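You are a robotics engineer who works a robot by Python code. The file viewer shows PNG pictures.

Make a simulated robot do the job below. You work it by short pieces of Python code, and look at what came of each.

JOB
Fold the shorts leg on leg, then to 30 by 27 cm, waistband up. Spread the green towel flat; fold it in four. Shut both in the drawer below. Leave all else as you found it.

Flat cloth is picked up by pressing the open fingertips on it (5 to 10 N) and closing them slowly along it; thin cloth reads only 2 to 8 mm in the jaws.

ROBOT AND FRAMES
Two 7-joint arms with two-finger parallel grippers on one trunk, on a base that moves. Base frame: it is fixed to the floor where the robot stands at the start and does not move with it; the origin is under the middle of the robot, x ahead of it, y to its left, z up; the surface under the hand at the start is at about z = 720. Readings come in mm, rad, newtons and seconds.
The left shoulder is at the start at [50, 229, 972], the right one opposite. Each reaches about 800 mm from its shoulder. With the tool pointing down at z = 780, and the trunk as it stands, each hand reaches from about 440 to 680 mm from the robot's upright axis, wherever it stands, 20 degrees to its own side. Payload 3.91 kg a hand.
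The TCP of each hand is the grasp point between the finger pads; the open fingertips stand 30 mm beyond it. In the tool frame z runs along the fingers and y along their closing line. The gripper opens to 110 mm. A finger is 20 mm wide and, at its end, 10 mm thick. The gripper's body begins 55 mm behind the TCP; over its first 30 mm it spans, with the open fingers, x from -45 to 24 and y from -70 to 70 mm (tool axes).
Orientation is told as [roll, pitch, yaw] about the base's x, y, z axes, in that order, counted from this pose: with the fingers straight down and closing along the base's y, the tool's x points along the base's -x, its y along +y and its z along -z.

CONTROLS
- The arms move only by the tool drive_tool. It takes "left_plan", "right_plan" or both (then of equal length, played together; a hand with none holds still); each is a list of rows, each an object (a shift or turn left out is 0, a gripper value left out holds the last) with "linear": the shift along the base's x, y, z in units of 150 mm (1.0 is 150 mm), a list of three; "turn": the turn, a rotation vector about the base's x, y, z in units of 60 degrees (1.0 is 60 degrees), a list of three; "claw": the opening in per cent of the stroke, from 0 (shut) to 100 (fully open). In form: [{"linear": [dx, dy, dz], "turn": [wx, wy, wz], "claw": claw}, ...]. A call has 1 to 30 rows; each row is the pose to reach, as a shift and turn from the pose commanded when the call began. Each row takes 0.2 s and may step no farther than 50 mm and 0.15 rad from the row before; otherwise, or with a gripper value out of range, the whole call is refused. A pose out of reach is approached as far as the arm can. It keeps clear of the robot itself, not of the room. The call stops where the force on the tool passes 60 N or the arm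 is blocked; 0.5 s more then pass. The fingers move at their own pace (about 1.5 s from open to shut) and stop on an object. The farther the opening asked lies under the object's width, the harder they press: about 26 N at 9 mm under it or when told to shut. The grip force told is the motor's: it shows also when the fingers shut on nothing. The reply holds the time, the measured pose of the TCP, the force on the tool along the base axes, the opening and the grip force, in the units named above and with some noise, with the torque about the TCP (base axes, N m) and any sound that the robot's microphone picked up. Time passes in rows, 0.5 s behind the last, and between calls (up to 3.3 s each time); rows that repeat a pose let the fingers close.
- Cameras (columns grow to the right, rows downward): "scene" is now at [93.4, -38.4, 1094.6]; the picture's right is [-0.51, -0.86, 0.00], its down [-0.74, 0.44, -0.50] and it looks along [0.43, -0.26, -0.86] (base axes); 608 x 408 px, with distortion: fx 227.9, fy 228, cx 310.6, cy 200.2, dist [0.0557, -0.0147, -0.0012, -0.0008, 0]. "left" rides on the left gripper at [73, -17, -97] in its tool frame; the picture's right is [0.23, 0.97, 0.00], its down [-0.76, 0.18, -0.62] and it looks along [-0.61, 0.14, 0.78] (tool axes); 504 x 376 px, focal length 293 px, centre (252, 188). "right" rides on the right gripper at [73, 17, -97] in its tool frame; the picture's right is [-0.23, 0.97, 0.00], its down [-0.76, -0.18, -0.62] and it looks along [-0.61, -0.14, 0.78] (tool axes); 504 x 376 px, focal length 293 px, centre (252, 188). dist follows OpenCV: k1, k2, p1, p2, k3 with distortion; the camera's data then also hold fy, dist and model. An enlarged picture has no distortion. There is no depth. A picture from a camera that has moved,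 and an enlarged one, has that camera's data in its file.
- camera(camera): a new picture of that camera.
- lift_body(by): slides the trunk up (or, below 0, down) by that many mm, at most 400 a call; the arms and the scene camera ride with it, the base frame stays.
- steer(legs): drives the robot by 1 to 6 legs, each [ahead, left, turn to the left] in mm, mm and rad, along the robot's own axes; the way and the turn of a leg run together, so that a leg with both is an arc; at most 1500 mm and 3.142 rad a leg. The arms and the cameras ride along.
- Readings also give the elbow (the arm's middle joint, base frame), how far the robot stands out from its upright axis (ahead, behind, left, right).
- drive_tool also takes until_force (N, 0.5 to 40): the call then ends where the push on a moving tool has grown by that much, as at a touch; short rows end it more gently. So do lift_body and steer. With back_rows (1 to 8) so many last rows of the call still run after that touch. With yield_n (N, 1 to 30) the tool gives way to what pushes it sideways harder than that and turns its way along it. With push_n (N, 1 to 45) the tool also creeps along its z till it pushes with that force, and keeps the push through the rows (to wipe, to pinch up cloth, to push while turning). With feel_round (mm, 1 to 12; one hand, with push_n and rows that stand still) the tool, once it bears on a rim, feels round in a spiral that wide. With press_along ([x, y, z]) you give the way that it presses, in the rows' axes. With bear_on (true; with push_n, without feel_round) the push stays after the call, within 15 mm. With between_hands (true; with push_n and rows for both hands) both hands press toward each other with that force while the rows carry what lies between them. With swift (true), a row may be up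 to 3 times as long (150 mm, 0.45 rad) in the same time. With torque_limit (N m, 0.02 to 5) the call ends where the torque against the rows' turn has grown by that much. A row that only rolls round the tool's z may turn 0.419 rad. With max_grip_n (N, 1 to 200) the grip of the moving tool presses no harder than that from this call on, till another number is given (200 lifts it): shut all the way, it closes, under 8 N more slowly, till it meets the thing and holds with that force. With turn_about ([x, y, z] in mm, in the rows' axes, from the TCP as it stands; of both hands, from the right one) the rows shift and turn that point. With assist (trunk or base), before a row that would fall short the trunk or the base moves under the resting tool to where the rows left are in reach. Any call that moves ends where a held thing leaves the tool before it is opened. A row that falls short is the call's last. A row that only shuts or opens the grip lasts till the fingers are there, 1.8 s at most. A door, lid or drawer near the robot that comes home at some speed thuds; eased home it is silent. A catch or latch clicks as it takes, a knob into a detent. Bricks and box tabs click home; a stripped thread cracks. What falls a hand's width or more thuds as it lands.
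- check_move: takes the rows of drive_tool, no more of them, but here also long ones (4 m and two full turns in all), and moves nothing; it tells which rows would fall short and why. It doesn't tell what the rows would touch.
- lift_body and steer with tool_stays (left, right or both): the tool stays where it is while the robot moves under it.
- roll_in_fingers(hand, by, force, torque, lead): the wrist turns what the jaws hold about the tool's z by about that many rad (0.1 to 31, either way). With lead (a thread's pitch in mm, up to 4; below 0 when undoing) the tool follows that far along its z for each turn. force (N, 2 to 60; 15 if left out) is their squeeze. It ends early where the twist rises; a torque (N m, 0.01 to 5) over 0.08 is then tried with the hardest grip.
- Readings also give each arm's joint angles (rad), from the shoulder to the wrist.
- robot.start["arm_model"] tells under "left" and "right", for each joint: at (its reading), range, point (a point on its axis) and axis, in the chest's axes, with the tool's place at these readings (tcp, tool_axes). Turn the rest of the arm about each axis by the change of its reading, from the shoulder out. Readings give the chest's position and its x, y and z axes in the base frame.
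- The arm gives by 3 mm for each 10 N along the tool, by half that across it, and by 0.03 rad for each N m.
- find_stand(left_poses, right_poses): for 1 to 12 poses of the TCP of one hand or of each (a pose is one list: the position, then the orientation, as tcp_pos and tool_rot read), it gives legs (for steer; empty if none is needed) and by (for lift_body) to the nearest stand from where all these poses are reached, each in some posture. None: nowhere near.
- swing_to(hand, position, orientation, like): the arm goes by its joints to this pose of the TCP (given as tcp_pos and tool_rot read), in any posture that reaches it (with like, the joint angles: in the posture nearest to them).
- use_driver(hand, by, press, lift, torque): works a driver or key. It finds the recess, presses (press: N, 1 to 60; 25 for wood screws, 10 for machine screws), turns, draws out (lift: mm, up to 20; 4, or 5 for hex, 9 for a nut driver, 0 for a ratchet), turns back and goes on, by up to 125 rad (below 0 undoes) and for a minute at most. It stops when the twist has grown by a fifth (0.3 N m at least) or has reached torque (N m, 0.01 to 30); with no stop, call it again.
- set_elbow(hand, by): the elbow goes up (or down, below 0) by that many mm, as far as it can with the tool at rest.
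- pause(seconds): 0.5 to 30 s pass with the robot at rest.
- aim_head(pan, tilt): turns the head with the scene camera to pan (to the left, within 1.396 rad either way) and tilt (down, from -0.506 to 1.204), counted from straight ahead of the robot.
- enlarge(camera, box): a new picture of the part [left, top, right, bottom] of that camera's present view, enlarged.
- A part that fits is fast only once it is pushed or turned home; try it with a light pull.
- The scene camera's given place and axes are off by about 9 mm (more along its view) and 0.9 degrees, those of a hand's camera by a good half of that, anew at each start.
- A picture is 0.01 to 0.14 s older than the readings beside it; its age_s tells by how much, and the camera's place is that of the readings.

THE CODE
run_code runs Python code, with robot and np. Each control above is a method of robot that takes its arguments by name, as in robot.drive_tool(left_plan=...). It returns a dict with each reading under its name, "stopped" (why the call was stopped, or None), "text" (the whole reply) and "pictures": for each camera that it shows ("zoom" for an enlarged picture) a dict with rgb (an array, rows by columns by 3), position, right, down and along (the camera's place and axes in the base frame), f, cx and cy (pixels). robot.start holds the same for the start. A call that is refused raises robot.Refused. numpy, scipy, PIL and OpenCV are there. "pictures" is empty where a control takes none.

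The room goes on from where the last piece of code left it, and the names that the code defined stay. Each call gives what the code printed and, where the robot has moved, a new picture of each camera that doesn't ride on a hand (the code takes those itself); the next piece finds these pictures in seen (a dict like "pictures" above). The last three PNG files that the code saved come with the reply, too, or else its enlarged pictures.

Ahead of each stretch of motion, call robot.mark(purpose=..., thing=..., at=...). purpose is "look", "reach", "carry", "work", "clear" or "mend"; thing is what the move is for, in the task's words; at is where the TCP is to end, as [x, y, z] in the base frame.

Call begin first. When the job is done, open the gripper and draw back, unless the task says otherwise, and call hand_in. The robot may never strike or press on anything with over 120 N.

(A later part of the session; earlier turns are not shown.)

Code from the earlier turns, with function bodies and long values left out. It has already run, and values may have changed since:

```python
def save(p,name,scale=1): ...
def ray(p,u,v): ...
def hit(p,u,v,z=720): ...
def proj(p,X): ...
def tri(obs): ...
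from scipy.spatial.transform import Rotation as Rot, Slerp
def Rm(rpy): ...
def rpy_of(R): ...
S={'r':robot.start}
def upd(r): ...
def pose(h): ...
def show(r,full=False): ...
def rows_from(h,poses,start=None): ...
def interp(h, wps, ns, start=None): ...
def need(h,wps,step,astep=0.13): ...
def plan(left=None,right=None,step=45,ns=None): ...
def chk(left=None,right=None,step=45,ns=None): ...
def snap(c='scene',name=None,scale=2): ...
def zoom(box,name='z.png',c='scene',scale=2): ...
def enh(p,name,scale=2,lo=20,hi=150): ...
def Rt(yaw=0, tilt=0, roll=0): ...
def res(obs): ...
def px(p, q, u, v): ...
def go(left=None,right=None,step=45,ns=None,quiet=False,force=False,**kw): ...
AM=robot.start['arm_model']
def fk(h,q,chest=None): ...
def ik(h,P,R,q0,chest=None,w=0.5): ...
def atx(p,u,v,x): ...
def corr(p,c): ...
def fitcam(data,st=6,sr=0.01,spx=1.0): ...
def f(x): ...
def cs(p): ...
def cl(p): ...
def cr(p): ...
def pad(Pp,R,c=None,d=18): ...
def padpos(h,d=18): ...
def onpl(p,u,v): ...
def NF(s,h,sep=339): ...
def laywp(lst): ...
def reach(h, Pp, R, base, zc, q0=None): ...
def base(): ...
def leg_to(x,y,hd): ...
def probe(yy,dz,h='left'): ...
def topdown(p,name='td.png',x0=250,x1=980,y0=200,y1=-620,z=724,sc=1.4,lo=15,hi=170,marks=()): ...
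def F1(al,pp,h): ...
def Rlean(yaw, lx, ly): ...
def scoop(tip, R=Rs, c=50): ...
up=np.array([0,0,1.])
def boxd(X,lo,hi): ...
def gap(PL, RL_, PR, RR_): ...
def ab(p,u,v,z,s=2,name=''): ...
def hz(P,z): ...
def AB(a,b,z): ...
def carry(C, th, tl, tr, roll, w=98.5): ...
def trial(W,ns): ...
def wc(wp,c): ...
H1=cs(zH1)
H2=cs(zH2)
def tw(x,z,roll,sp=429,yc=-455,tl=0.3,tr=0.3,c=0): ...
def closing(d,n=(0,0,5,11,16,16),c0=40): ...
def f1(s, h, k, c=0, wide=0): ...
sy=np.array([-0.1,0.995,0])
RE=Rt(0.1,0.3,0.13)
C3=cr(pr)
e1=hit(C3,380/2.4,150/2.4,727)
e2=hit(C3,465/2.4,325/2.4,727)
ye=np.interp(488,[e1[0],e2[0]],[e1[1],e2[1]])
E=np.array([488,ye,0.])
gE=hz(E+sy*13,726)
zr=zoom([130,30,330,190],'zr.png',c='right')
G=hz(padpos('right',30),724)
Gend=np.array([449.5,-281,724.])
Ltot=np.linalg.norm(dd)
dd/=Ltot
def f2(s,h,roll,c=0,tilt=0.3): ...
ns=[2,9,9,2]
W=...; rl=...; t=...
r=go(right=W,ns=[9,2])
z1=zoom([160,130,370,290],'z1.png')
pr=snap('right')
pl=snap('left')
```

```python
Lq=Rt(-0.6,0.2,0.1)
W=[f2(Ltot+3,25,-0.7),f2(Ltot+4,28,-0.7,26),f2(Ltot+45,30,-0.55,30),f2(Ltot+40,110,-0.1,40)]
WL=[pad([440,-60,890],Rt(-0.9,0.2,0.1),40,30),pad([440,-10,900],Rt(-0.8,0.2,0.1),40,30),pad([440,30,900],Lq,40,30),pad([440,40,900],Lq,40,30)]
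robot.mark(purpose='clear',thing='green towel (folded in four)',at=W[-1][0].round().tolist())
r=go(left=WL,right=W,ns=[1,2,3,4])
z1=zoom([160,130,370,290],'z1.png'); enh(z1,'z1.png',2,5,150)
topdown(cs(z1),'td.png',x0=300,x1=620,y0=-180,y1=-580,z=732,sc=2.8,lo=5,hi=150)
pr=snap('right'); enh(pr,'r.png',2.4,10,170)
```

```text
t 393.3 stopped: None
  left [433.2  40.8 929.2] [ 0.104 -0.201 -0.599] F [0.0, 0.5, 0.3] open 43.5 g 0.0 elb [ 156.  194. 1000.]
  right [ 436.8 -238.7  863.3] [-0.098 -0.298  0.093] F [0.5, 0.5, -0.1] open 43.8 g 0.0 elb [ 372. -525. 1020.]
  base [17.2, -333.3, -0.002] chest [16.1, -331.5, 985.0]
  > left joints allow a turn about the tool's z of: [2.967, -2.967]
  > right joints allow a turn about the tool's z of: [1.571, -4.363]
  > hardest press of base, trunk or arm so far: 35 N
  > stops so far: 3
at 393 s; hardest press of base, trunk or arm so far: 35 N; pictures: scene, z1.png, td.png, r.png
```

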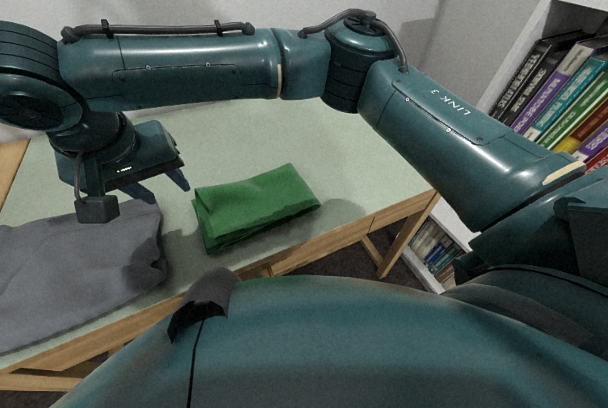

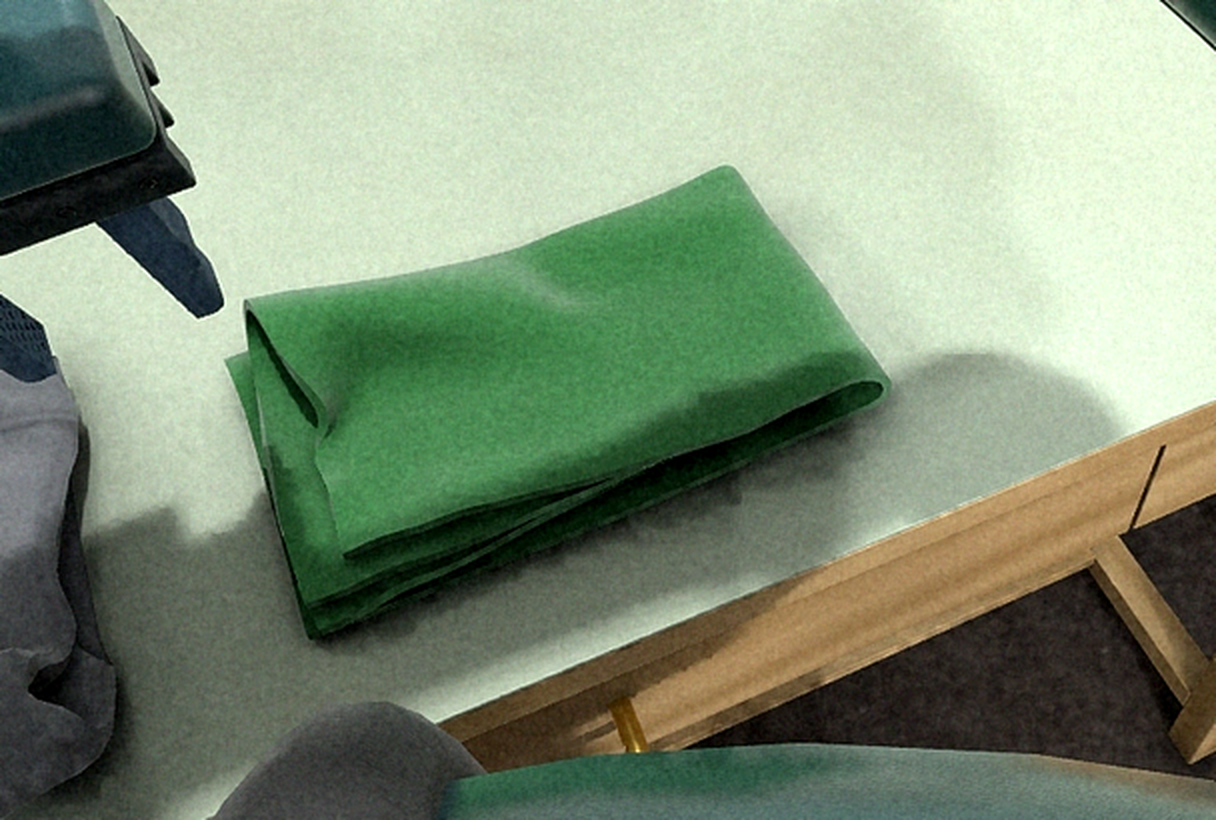

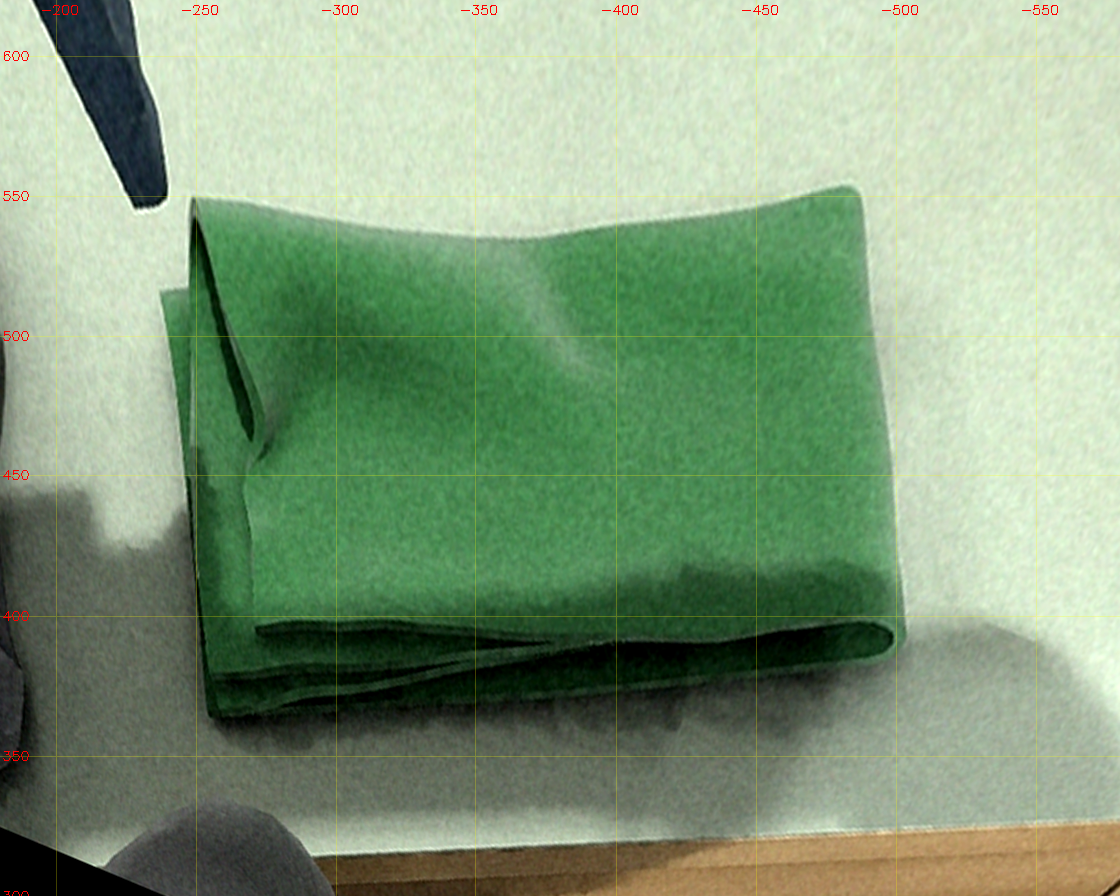

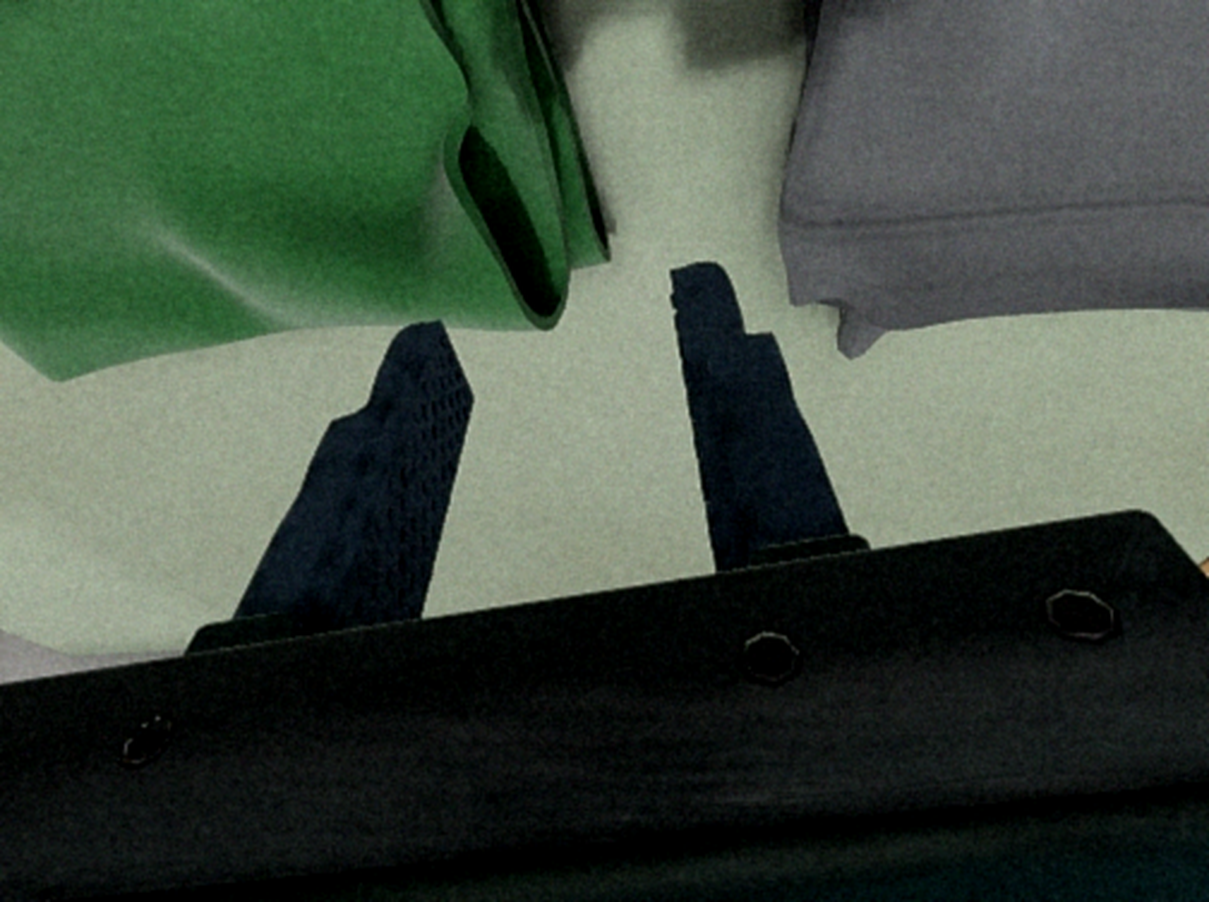

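```python
print(S['r']['stands out'])
def Rh(th,side=0.0,yaw=0.037):
    # fingers pointing forward-down by th from the vertical, closing in the upright plane; side>0 swings the fingers to the left
    return Rot.from_euler('z',yaw).as_matrix()@Rot.from_euler('y',-th).as_matrix()@Rt(np.pi/2,side)
def RhL(th,side=0.0,yaw=0.037):
    return Rot.from_euler('z',yaw).as_matrix()@Rot.from_euler('y',-th).as_matrix()@Rt(-np.pi/2,side)
print(Rh(0.85,0.3).round(2))
q0=np.array(S['r']['right_joint angles'])
for bx in (-370,-340):
  for x in (310,150,-35,-70):
    print(bx,x,reach('right',[x,-289+(x-310)*0.037,634],Rh(0.85,0.3),(bx,-130,0.0),986))
for P,R in (([365,-150,730],Rh(0.8,0.25)),([60,-250,610],Rh(0.3,0.25))): print(reach('right',P,R,(-370,-130,0),986))
for P,R in (([365,45,730],RhL(0.8,0.25)),([60,-50,610],RhL(0.3,0.25))): print(reach('left',P,R,(-370,-130,0),986,q0=S['r']['left_joint angles']))
print(np.array(AM['right']['range']).round(2).T)
```

```text
[450.0, 300.0, 590.0, 300.0]
[[ 0.26 -0.66  0.71]
 [-0.95 -0.02  0.32]
 [-0.2  -0.75 -0.63]]
-370 310 (np.float64(0.0), array([ 1.43,  0.49, -2.13,  1.17,  0.53, -0.19,  0.01]))
-370 150 (np.float64(0.0), array([ 1.22,  0.9 , -1.89,  1.88,  0.1 , -0.61,  0.12]))
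-370 -35 (np.float64(0.0), array([ 0.99,  1.16, -2.05,  2.39, -0.41, -0.95,  0.31]))
-370 -70 (np.float64(0.0), array([ 0.94,  1.18, -2.12,  2.45, -0.54, -1.02,  0.35]))
-340 310 (np.float64(0.0), array([ 1.39,  0.6 , -2.02,  1.33,  0.43, -0.3 , -0.  ]))
-340 150 (np.float64(0.0), array([ 1.19,  0.95, -1.89,  1.99,  0.03, -0.67,  0.16]))
-340 -35 (np.float64(0.0), array([ 0.95,  1.17, -2.11,  2.44, -0.52, -1.01,  0.34]))
-340 -70 (np.float64(0.0), array([ 0.91,  1.18, -2.21,  2.49, -0.66, -1.09,  0.38]))
(np.float64(0.0), array([ 1.44,  0.13, -1.78,  0.82,  1.18, -0.57, -0.73]))
(np.float64(0.0), array([ 1.37,  0.76, -1.96,  1.95,  0.95, -0.83, -0.2 ]))
(np.float64(0.0), array([ 1.34,  0.49, -1.53,  1.03,  1.12, -0.62, -0.92]))
(np.float64(0.0), array([ 1.09,  0.68, -1.62,  1.93,  0.83, -1.08, -0.18]))
[[-1.15 -0.4  -2.57  0.03 -2.86 -2.01 -3.  ]
 [ 2.97  2.57  2.57  2.51  2.86  2.01  3.  ]]
at 393 s; hardest press of base, trunk or arm so far: 35 N; pictures: none, as the robot has not moved
```

```python
def camfrom(P,rpy):
    R=Rm(rpy); return dict(position=np.array(P)+R@[73,17,-97],right=R@[-0.23,0.97,0],down=R@[-0.76,-0.18,-0.62],along=R@[-0.61,-0.14,0.78],f=293,cx=252,cy=188)
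c=camfrom([445.7,-726.5,764.8],[0.005,-0.139,2.299])
def fl(c,u,v):
    d=c['along']+c['right']*(u/2.4-252)/293+c['down']*(v/2.4-188)/293
    return (c['position']+d*(15-c['position'][2])/d[2]).round(0)
for n,u,v in (('cup1',1090,385),('cup2',1140,400),('band',1185,325),('cable',1020,415),('tube',1110,490),('tube end',1195,495),('plug',1190,475),('corner',1209,520)): print(n,fl(c,u,v))
```

```text
cup1 [-593. -532.   15.]
cup2 [-701. -550.   15.]
band [-613. -676.   15.]
cable [-547. -434.   15.]
tube [-876. -379.   15.]
tube end [-1045.  -445.    15.]
plug [-975. -476.   15.]
corner [-1154.  -412.    15.]
at 393 s; hardest press of base, trunk or arm so far: 35 N; pictures: none, as the robot has not moved
```

```python
robot.mark(purpose='reach',thing='drawer handle',at=[300,-289,645])
r=upd(robot.steer(legs=[leg_to(-355,-135,0.0)])); show(r)
RH=Rh(0.85,0.3)
if not r['stopped']:
    Hb=np.array([310,-289,634.])
    r=go(right=[pad([170,-200,780],Rh(0.6,0.3,-0.6),30,16),pad(Hb-RH[:,2]*60,RH,30,16)],left=[pad([100,200,900],RhL(0.5,0.25,0.4),60,30),pad([160,150,880],RhL(0.7,0.25),80,30)],ns=[8,7])
pr=snap('right'); enh(pr,'r.png',2.4,10,170)
p=snap('scene','s0.png')
```

```text
t 396.0 stopped: None
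  left [ 56.4 246.5 929.1] [ 0.105 -0.201 -0.586] F [-0.1, 0.6, 0.2] open 43.5 g 0.1 elb [-223.  397. 1000.]
  right [ 63.2 -32.9 862.8] [-0.1   -0.298  0.105] F [-0.2, 0.5, 0.0] open 43.8 g 0.1 elb [   2. -320. 1020.]
  base [-356.2, -133.4, 0.011] chest [-356.2, -130.5, 985.0]
  > hardest press of base, trunk or arm so far: 35 N
  > stops so far: 3
t 399.5 stopped: None
  left [140.  157.2 901.8] [ 0.719 -0.189 -1.697] F [0.2, 0.6, 0.2] open 87.6 g 0.1 elb [-204.  392.  984.]
  right [ 255.9 -313.6  682.2] [-0.874 -0.197  1.841] F [0.1, 1.6, 0.3] open 33.0 g 0.1 elb [ -63. -552.  960.]
  base [-356.7, -133.1, 0.011] chest [-356.7, -130.2, 985.2]
  > left joints allow a turn about the tool's z of: [2.094, -3.84]
  > right joints allow a turn about the tool's z of: [5.236, -4.014]
  > hardest press of base, trunk or arm so far: 35 N
  > stops so far: 3
at 399 s; hardest press of base, trunk or arm so far: 35 N; pictures: scene, r.png, s0.png
```

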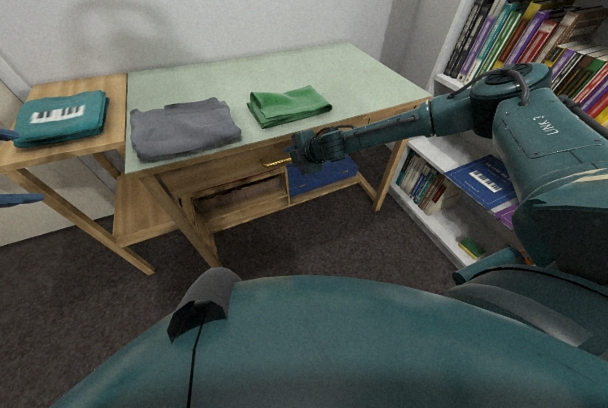

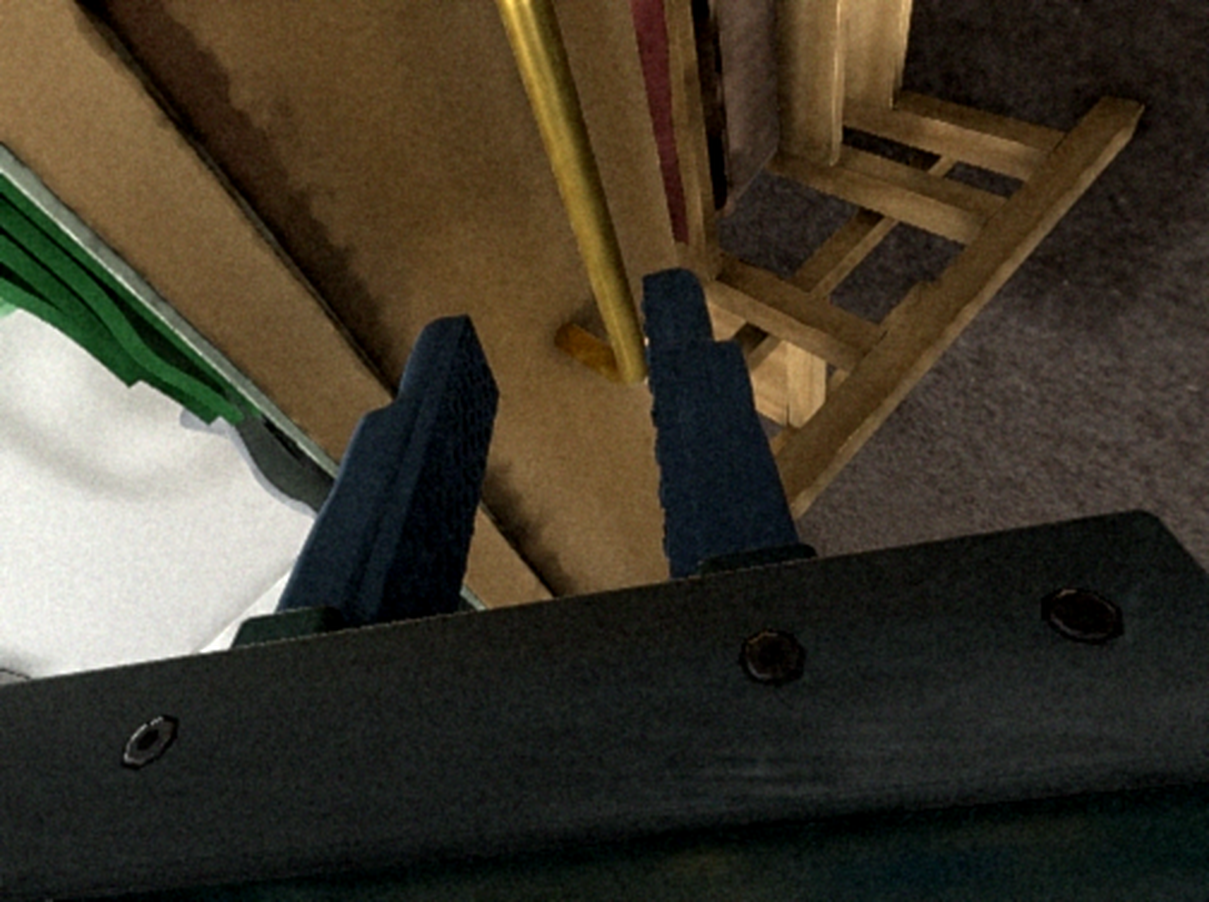

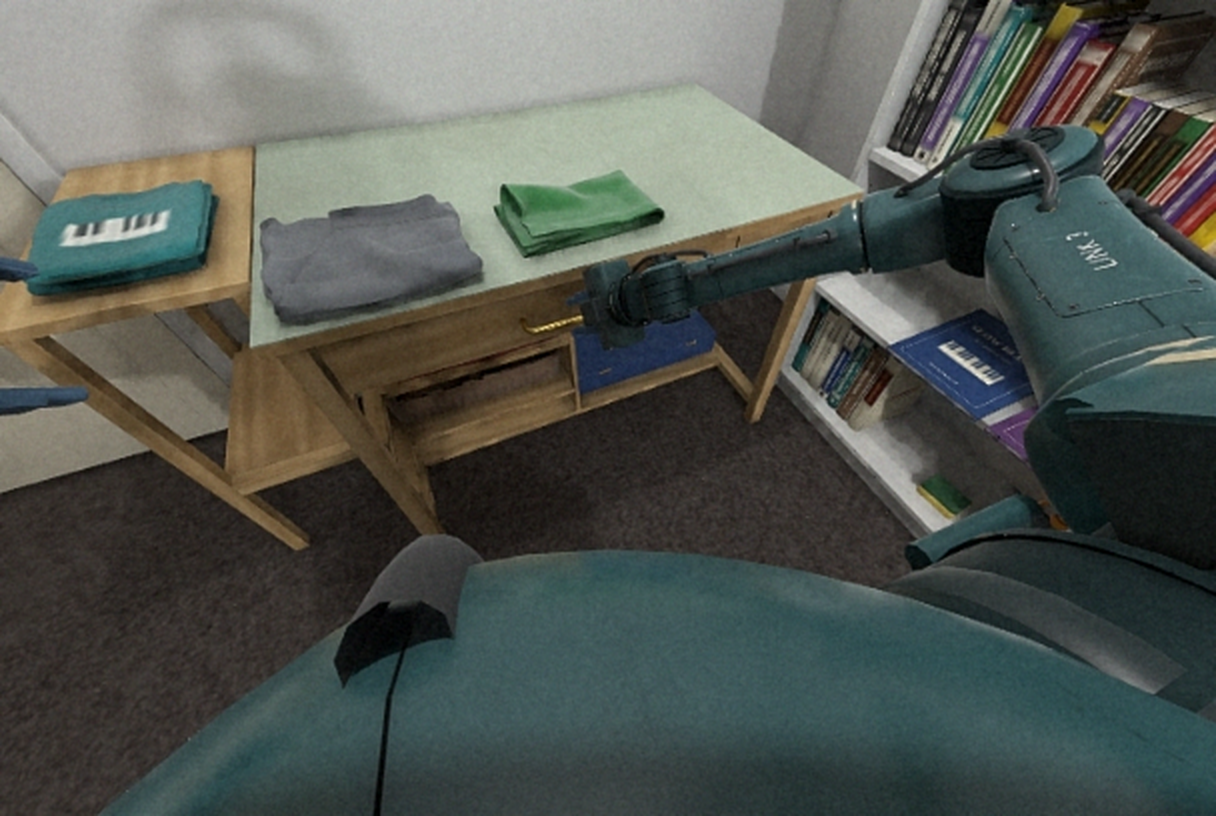

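```python
C2=cr(pr); zH3=zoom([250,140,310,180],'zh3.png'); H3=cs(zH3)
for u,v in ((0,143),(335,468),(480,608)): print('edge',hit(C2,u/2.4,v/2.4,719.3).round(1))
print('post',res([(C2,572/2.4,342/2.4),(H1,290/2,468/2),(H2,190/2,474/2)]))
print('bend',res([(C2,627/2.4,370/2.4),(H1,355/2,585/2),(H2,252/2,620/2)]))
for u,v in ((524,0),(572,170),(620,340)): print('bar',[hit(C2,u/2.4,v/2.4,z).round(1) for z in (630,635,640)])
print(C2['position'])
for u,v in ((497,0),(551,0)): print(hit(C2,u/2.4,v/2.4,635).round(1))
```

```text
edge [ 547.7 -285.7  719.3]
edge [524.3 -58.3 719.3]
edge [514.2 197.1 719.3]
post (array([ 339.9, -224.9,  629.5]), [array([-1.4, -0.2]), array([0. , 3.5]), array([-0.1, -0.6])])
bend (array([ 310.5, -228.7,  627.7]), [array([1.7, 0.7]), array([-0.3, -0.2]), array([ 0.6, -3.9])])
bar [array([ 310.5, -343.9,  630. ]), array([ 303.2, -347.9,  635. ]), array([ 295.9, -351.8,  640. ])]
bar [array([ 309.8, -307.3,  630. ]), array([ 302.5, -313.6,  635. ]), array([ 295.3, -319.8,  640. ])]
bar [array([ 308.7, -248.2,  630. ]), array([ 301.5, -258.2,  635. ]), array([ 294.3, -268.1,  640. ])]
[ 194.26777363 -406.89643506  709.40935508]
[ 311.5 -346.1  635. ]
[ 295.6 -349.5  635. ]
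at 399 s; hardest press of base, trunk or arm so far: 35 N; pictures: zh3.png
```

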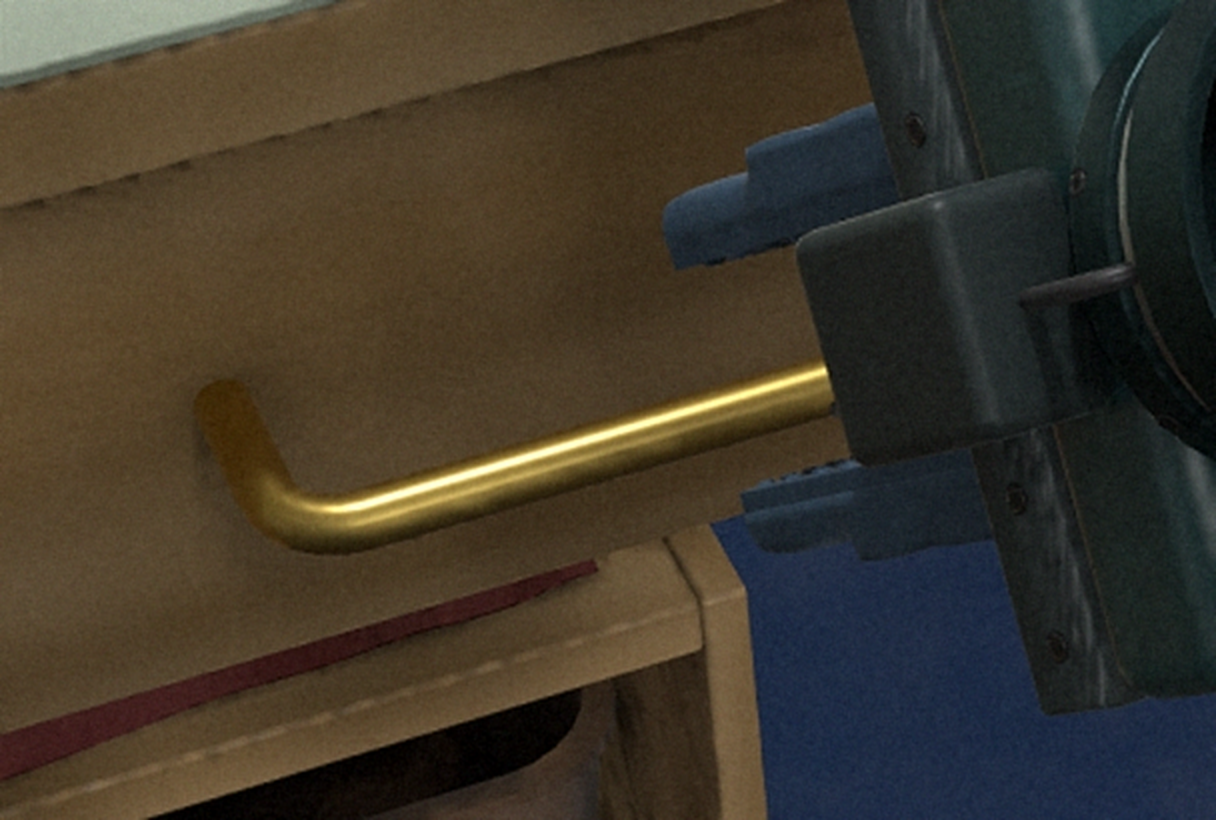

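```python
Hb=np.array([308.5,-289,631.])
r=go(right=[pad(Hb-RH[:,2]*22,RH,22,16)],ns=[2],quiet=True)
if not r['stopped']:
    r=go(right=[pad(Hb,RH,22,15)],ns=[3],until_force=6)
pr=snap('right'); enh(pr,'r.png',2.4,10,170)
zH3=zoom([255,140,315,180],'zh3.png')
```

```text
t 402.2 stopped: None
  left [139.9 157.2 902. ] [ 0.719 -0.19  -1.695] F [0.1, 0.6, 0.1] open 87.6 g 0.0 elb [-205.  392.  984.]
  right [ 297.7 -294.1  641.1] [-0.874 -0.197  1.833] F [0.1, 1.7, -0.2] open 24.0 g 0.0 elb [ -36. -505.  929.]
  base [-356.7, -133.1, 0.011] chest [-356.6, -130.3, 985.2]
  > right joints allow a turn about the tool's z of: [5.236, -4.189]
  > hardest press of base, trunk or arm so far: 35 N
  > stops so far: 3
at 402 s; hardest press of base, trunk or arm so far: 35 N; pictures: scene, r.png, zh3.png
```

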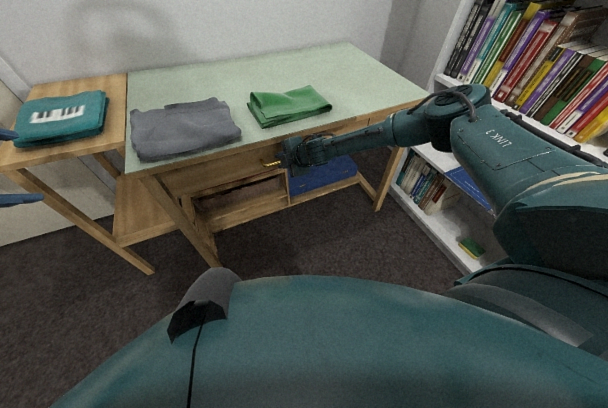

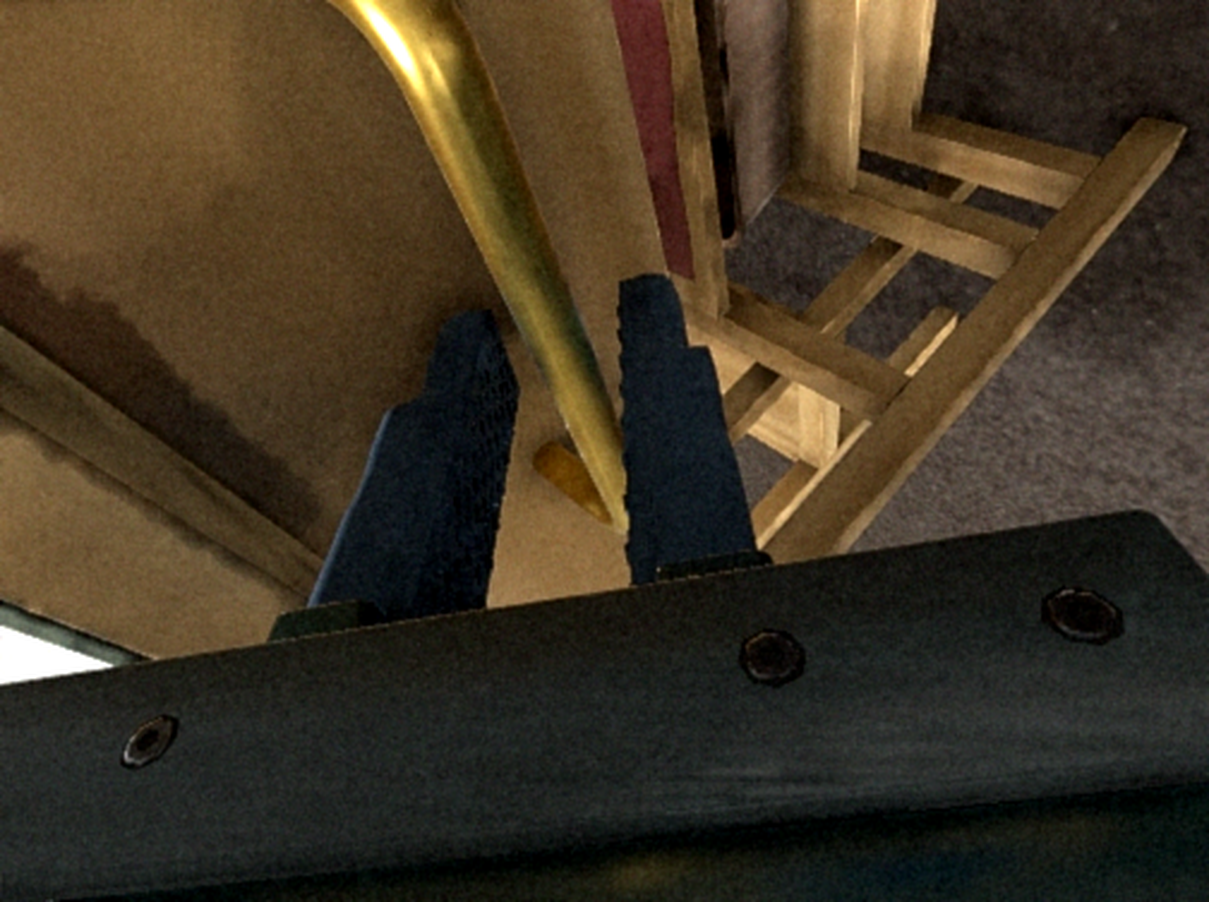

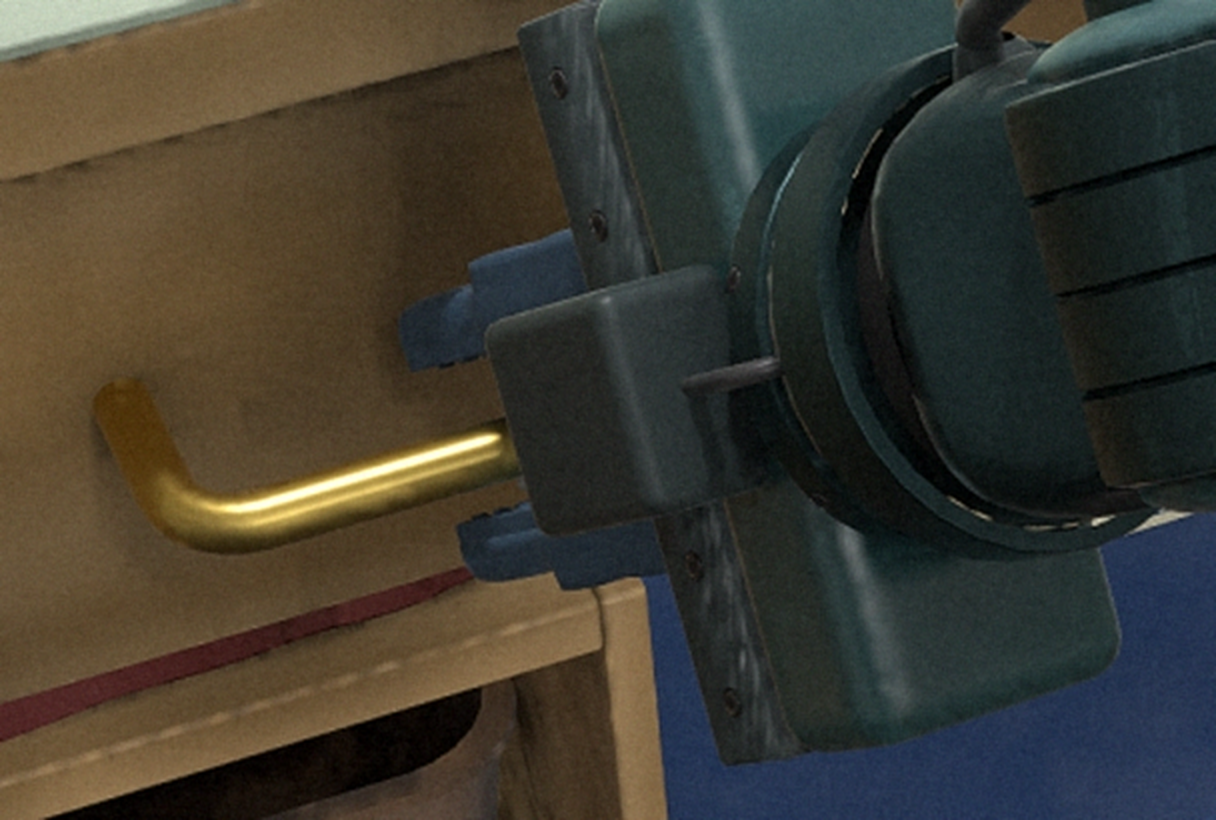

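```python
C3=cr(pr)
print('post',res([(C2,572/2.4,342/2.4),(C3,552/2.4,460/2.4)]))
robot.mark(purpose='work',thing='drawer (pull open)',at=[-20,-305,641])
r=upd(robot.drive_tool(right_plan=[{'claw':0}])); show(r)
pd=np.array([-0.9993,-0.037,0])
rows=[{'linear':(pd*s/150).tolist()} for s in (6,16,32,55,80,105,130,155,180,200)]
r=upd(robot.drive_tool(right_plan=rows,yield_n=8)); show(r)
p=snap('scene','s0.png')
```

```text
post (array([ 339.5, -224.6,  628.9]), [array([-0.6, -0.2]), array([0.8, 0.1])])
t 403.0 stopped: None
  left [139.8 157.1 902.1] [ 0.719 -0.19  -1.695] F [0.1, 0.5, 0.1] open 87.6 g 0.0 elb [-205.  392.  984.]
  right [ 296.3 -294.2  639.6] [-0.868 -0.194  1.836] F [-4.4, 0.7, -0.1] open 9.9 g 26.0 elb [ -35. -504.  930.]
  base [-356.7, -133.1, 0.011] chest [-356.8, -130.4, 985.2]
  > right joints allow a turn about the tool's z of: [5.236, -4.189]
  > hardest press of base, trunk or arm so far: 35 N
  > stops so far: 3
t 405.4 stopped: None
  left [140.5 157.2 901.5] [ 0.719 -0.19  -1.695] F [0.2, 0.5, 0.1] open 87.6 g 0.1 elb [-205.  392.  984.]
  right [ 104.9 -301.1  639.9] [-0.88  -0.189  1.833] F [13.2, 4.3, 0.3] open 9.9 g 26.1 elb [-137. -606.  898.]
  base [-356.7, -133.1, 0.011] chest [-355.9, -130.5, 985.1]
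  > right joints allow a turn about the tool's z of: [4.712, -3.665]
  > hardest press of base, trunk or arm so far: 35 N
  > stops so far: 3
at 405 s; hardest press of base, trunk or arm so far: 35 N; pictures: scene, s0.png
```

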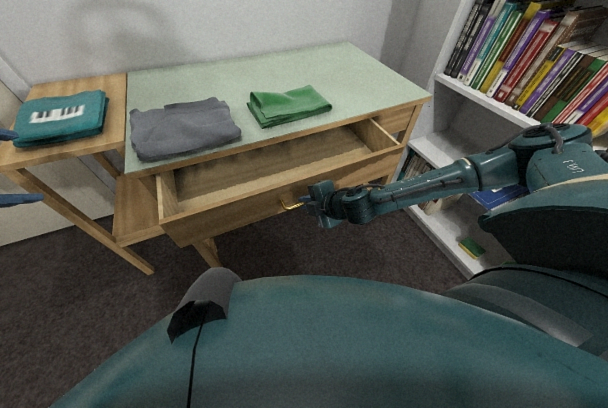

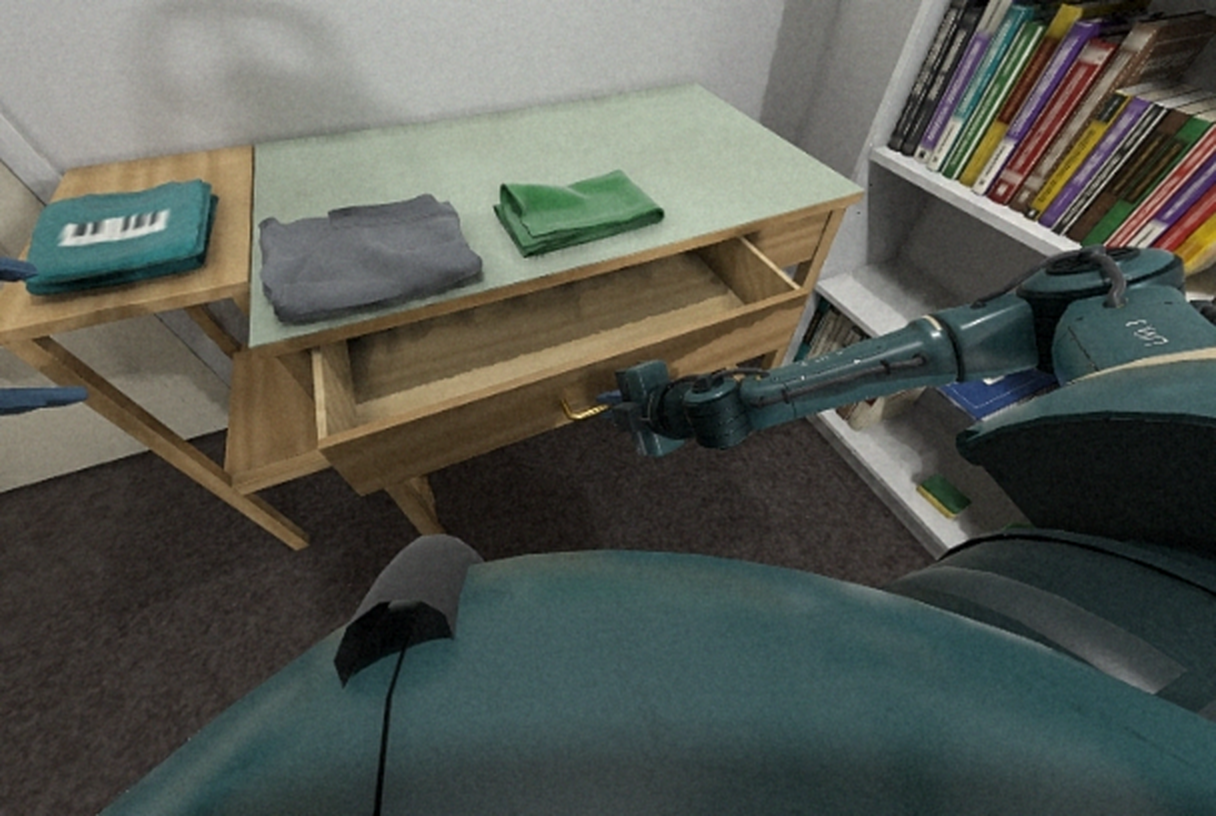

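```python
rows=[{'linear':(pd*s/150).tolist()} for s in np.linspace(10,170,17)]
t=robot.check_move(right_plan=rows)['text']; print(t)
if 'every row' in t:
    r=upd(robot.drive_tool(right_plan=rows,yield_n=8,until_force=14)); show(r)
    p=snap('scene','s0.png')
```

```text
every row is in reach
t 412.6 stopped: stopped in row 17 (right hand): the force on the tool changed by as much as was asked; the commanded pose now lies on the row's line, as far along as the tool got
  left [140.3 156.9 902.2] [ 0.719 -0.19  -1.695] F [0.2, 0.5, 0.1] open 87.6 g 0.1 elb [-204.  391.  984.]
  right [ -51.5 -307.4  641.8] [-0.897 -0.187  1.836] F [-1.0, 2.4, 1.8] open 9.9 g 26.1 elb [-216. -639.  885.]
  base [-354.2, -129.1, 0.006] chest [-356.8, -130.2, 985.1]
  > right joints allow a turn about the tool's z of: [1.396, -3.491]
  > hardest press of base, trunk or arm so far: 35 N
  > stops so far: 3
  > stopped in row 17 (right hand): the force on the tool changed by as much as was asked; the commanded pose now lies on the row's line, as far along as the tool got
at 413 s; hardest press of base, trunk or arm so far: 35 N; pictures: scene, s0.png
```

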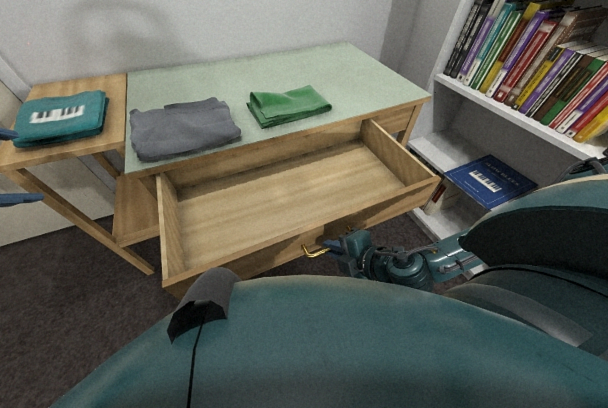

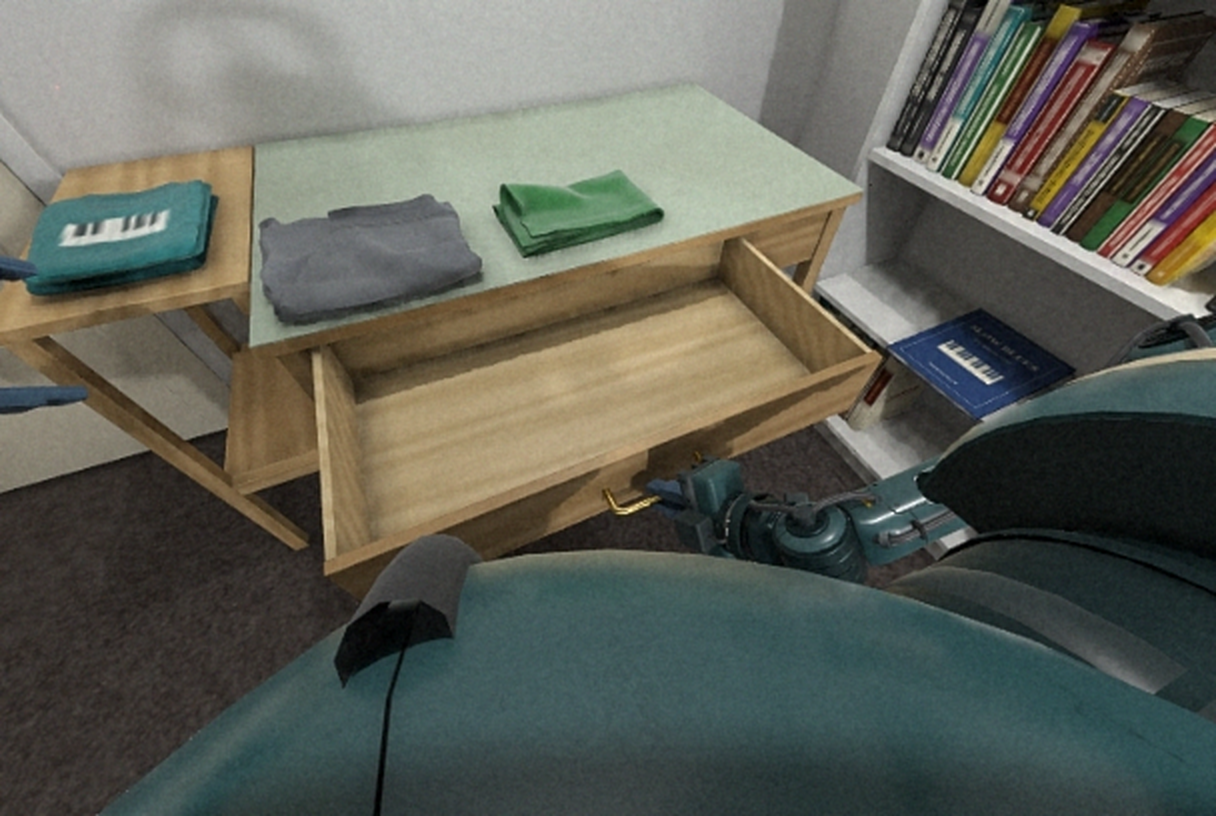

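```python
zA=zoom([140,150,290,300],'za.png'); zB=zoom([330,105,460,215],'zb.png')
print(zA['rgb'].shape,zB['rgb'].shape)
pl=snap('left'); enh(pl,'l.png',2.4,10,170)
```

```text
(410, 608, 3) (410, 608, 3)
at 413 s; hardest press of base, trunk or arm so far: 35 N; pictures: za.png, zb.png, l.png
```

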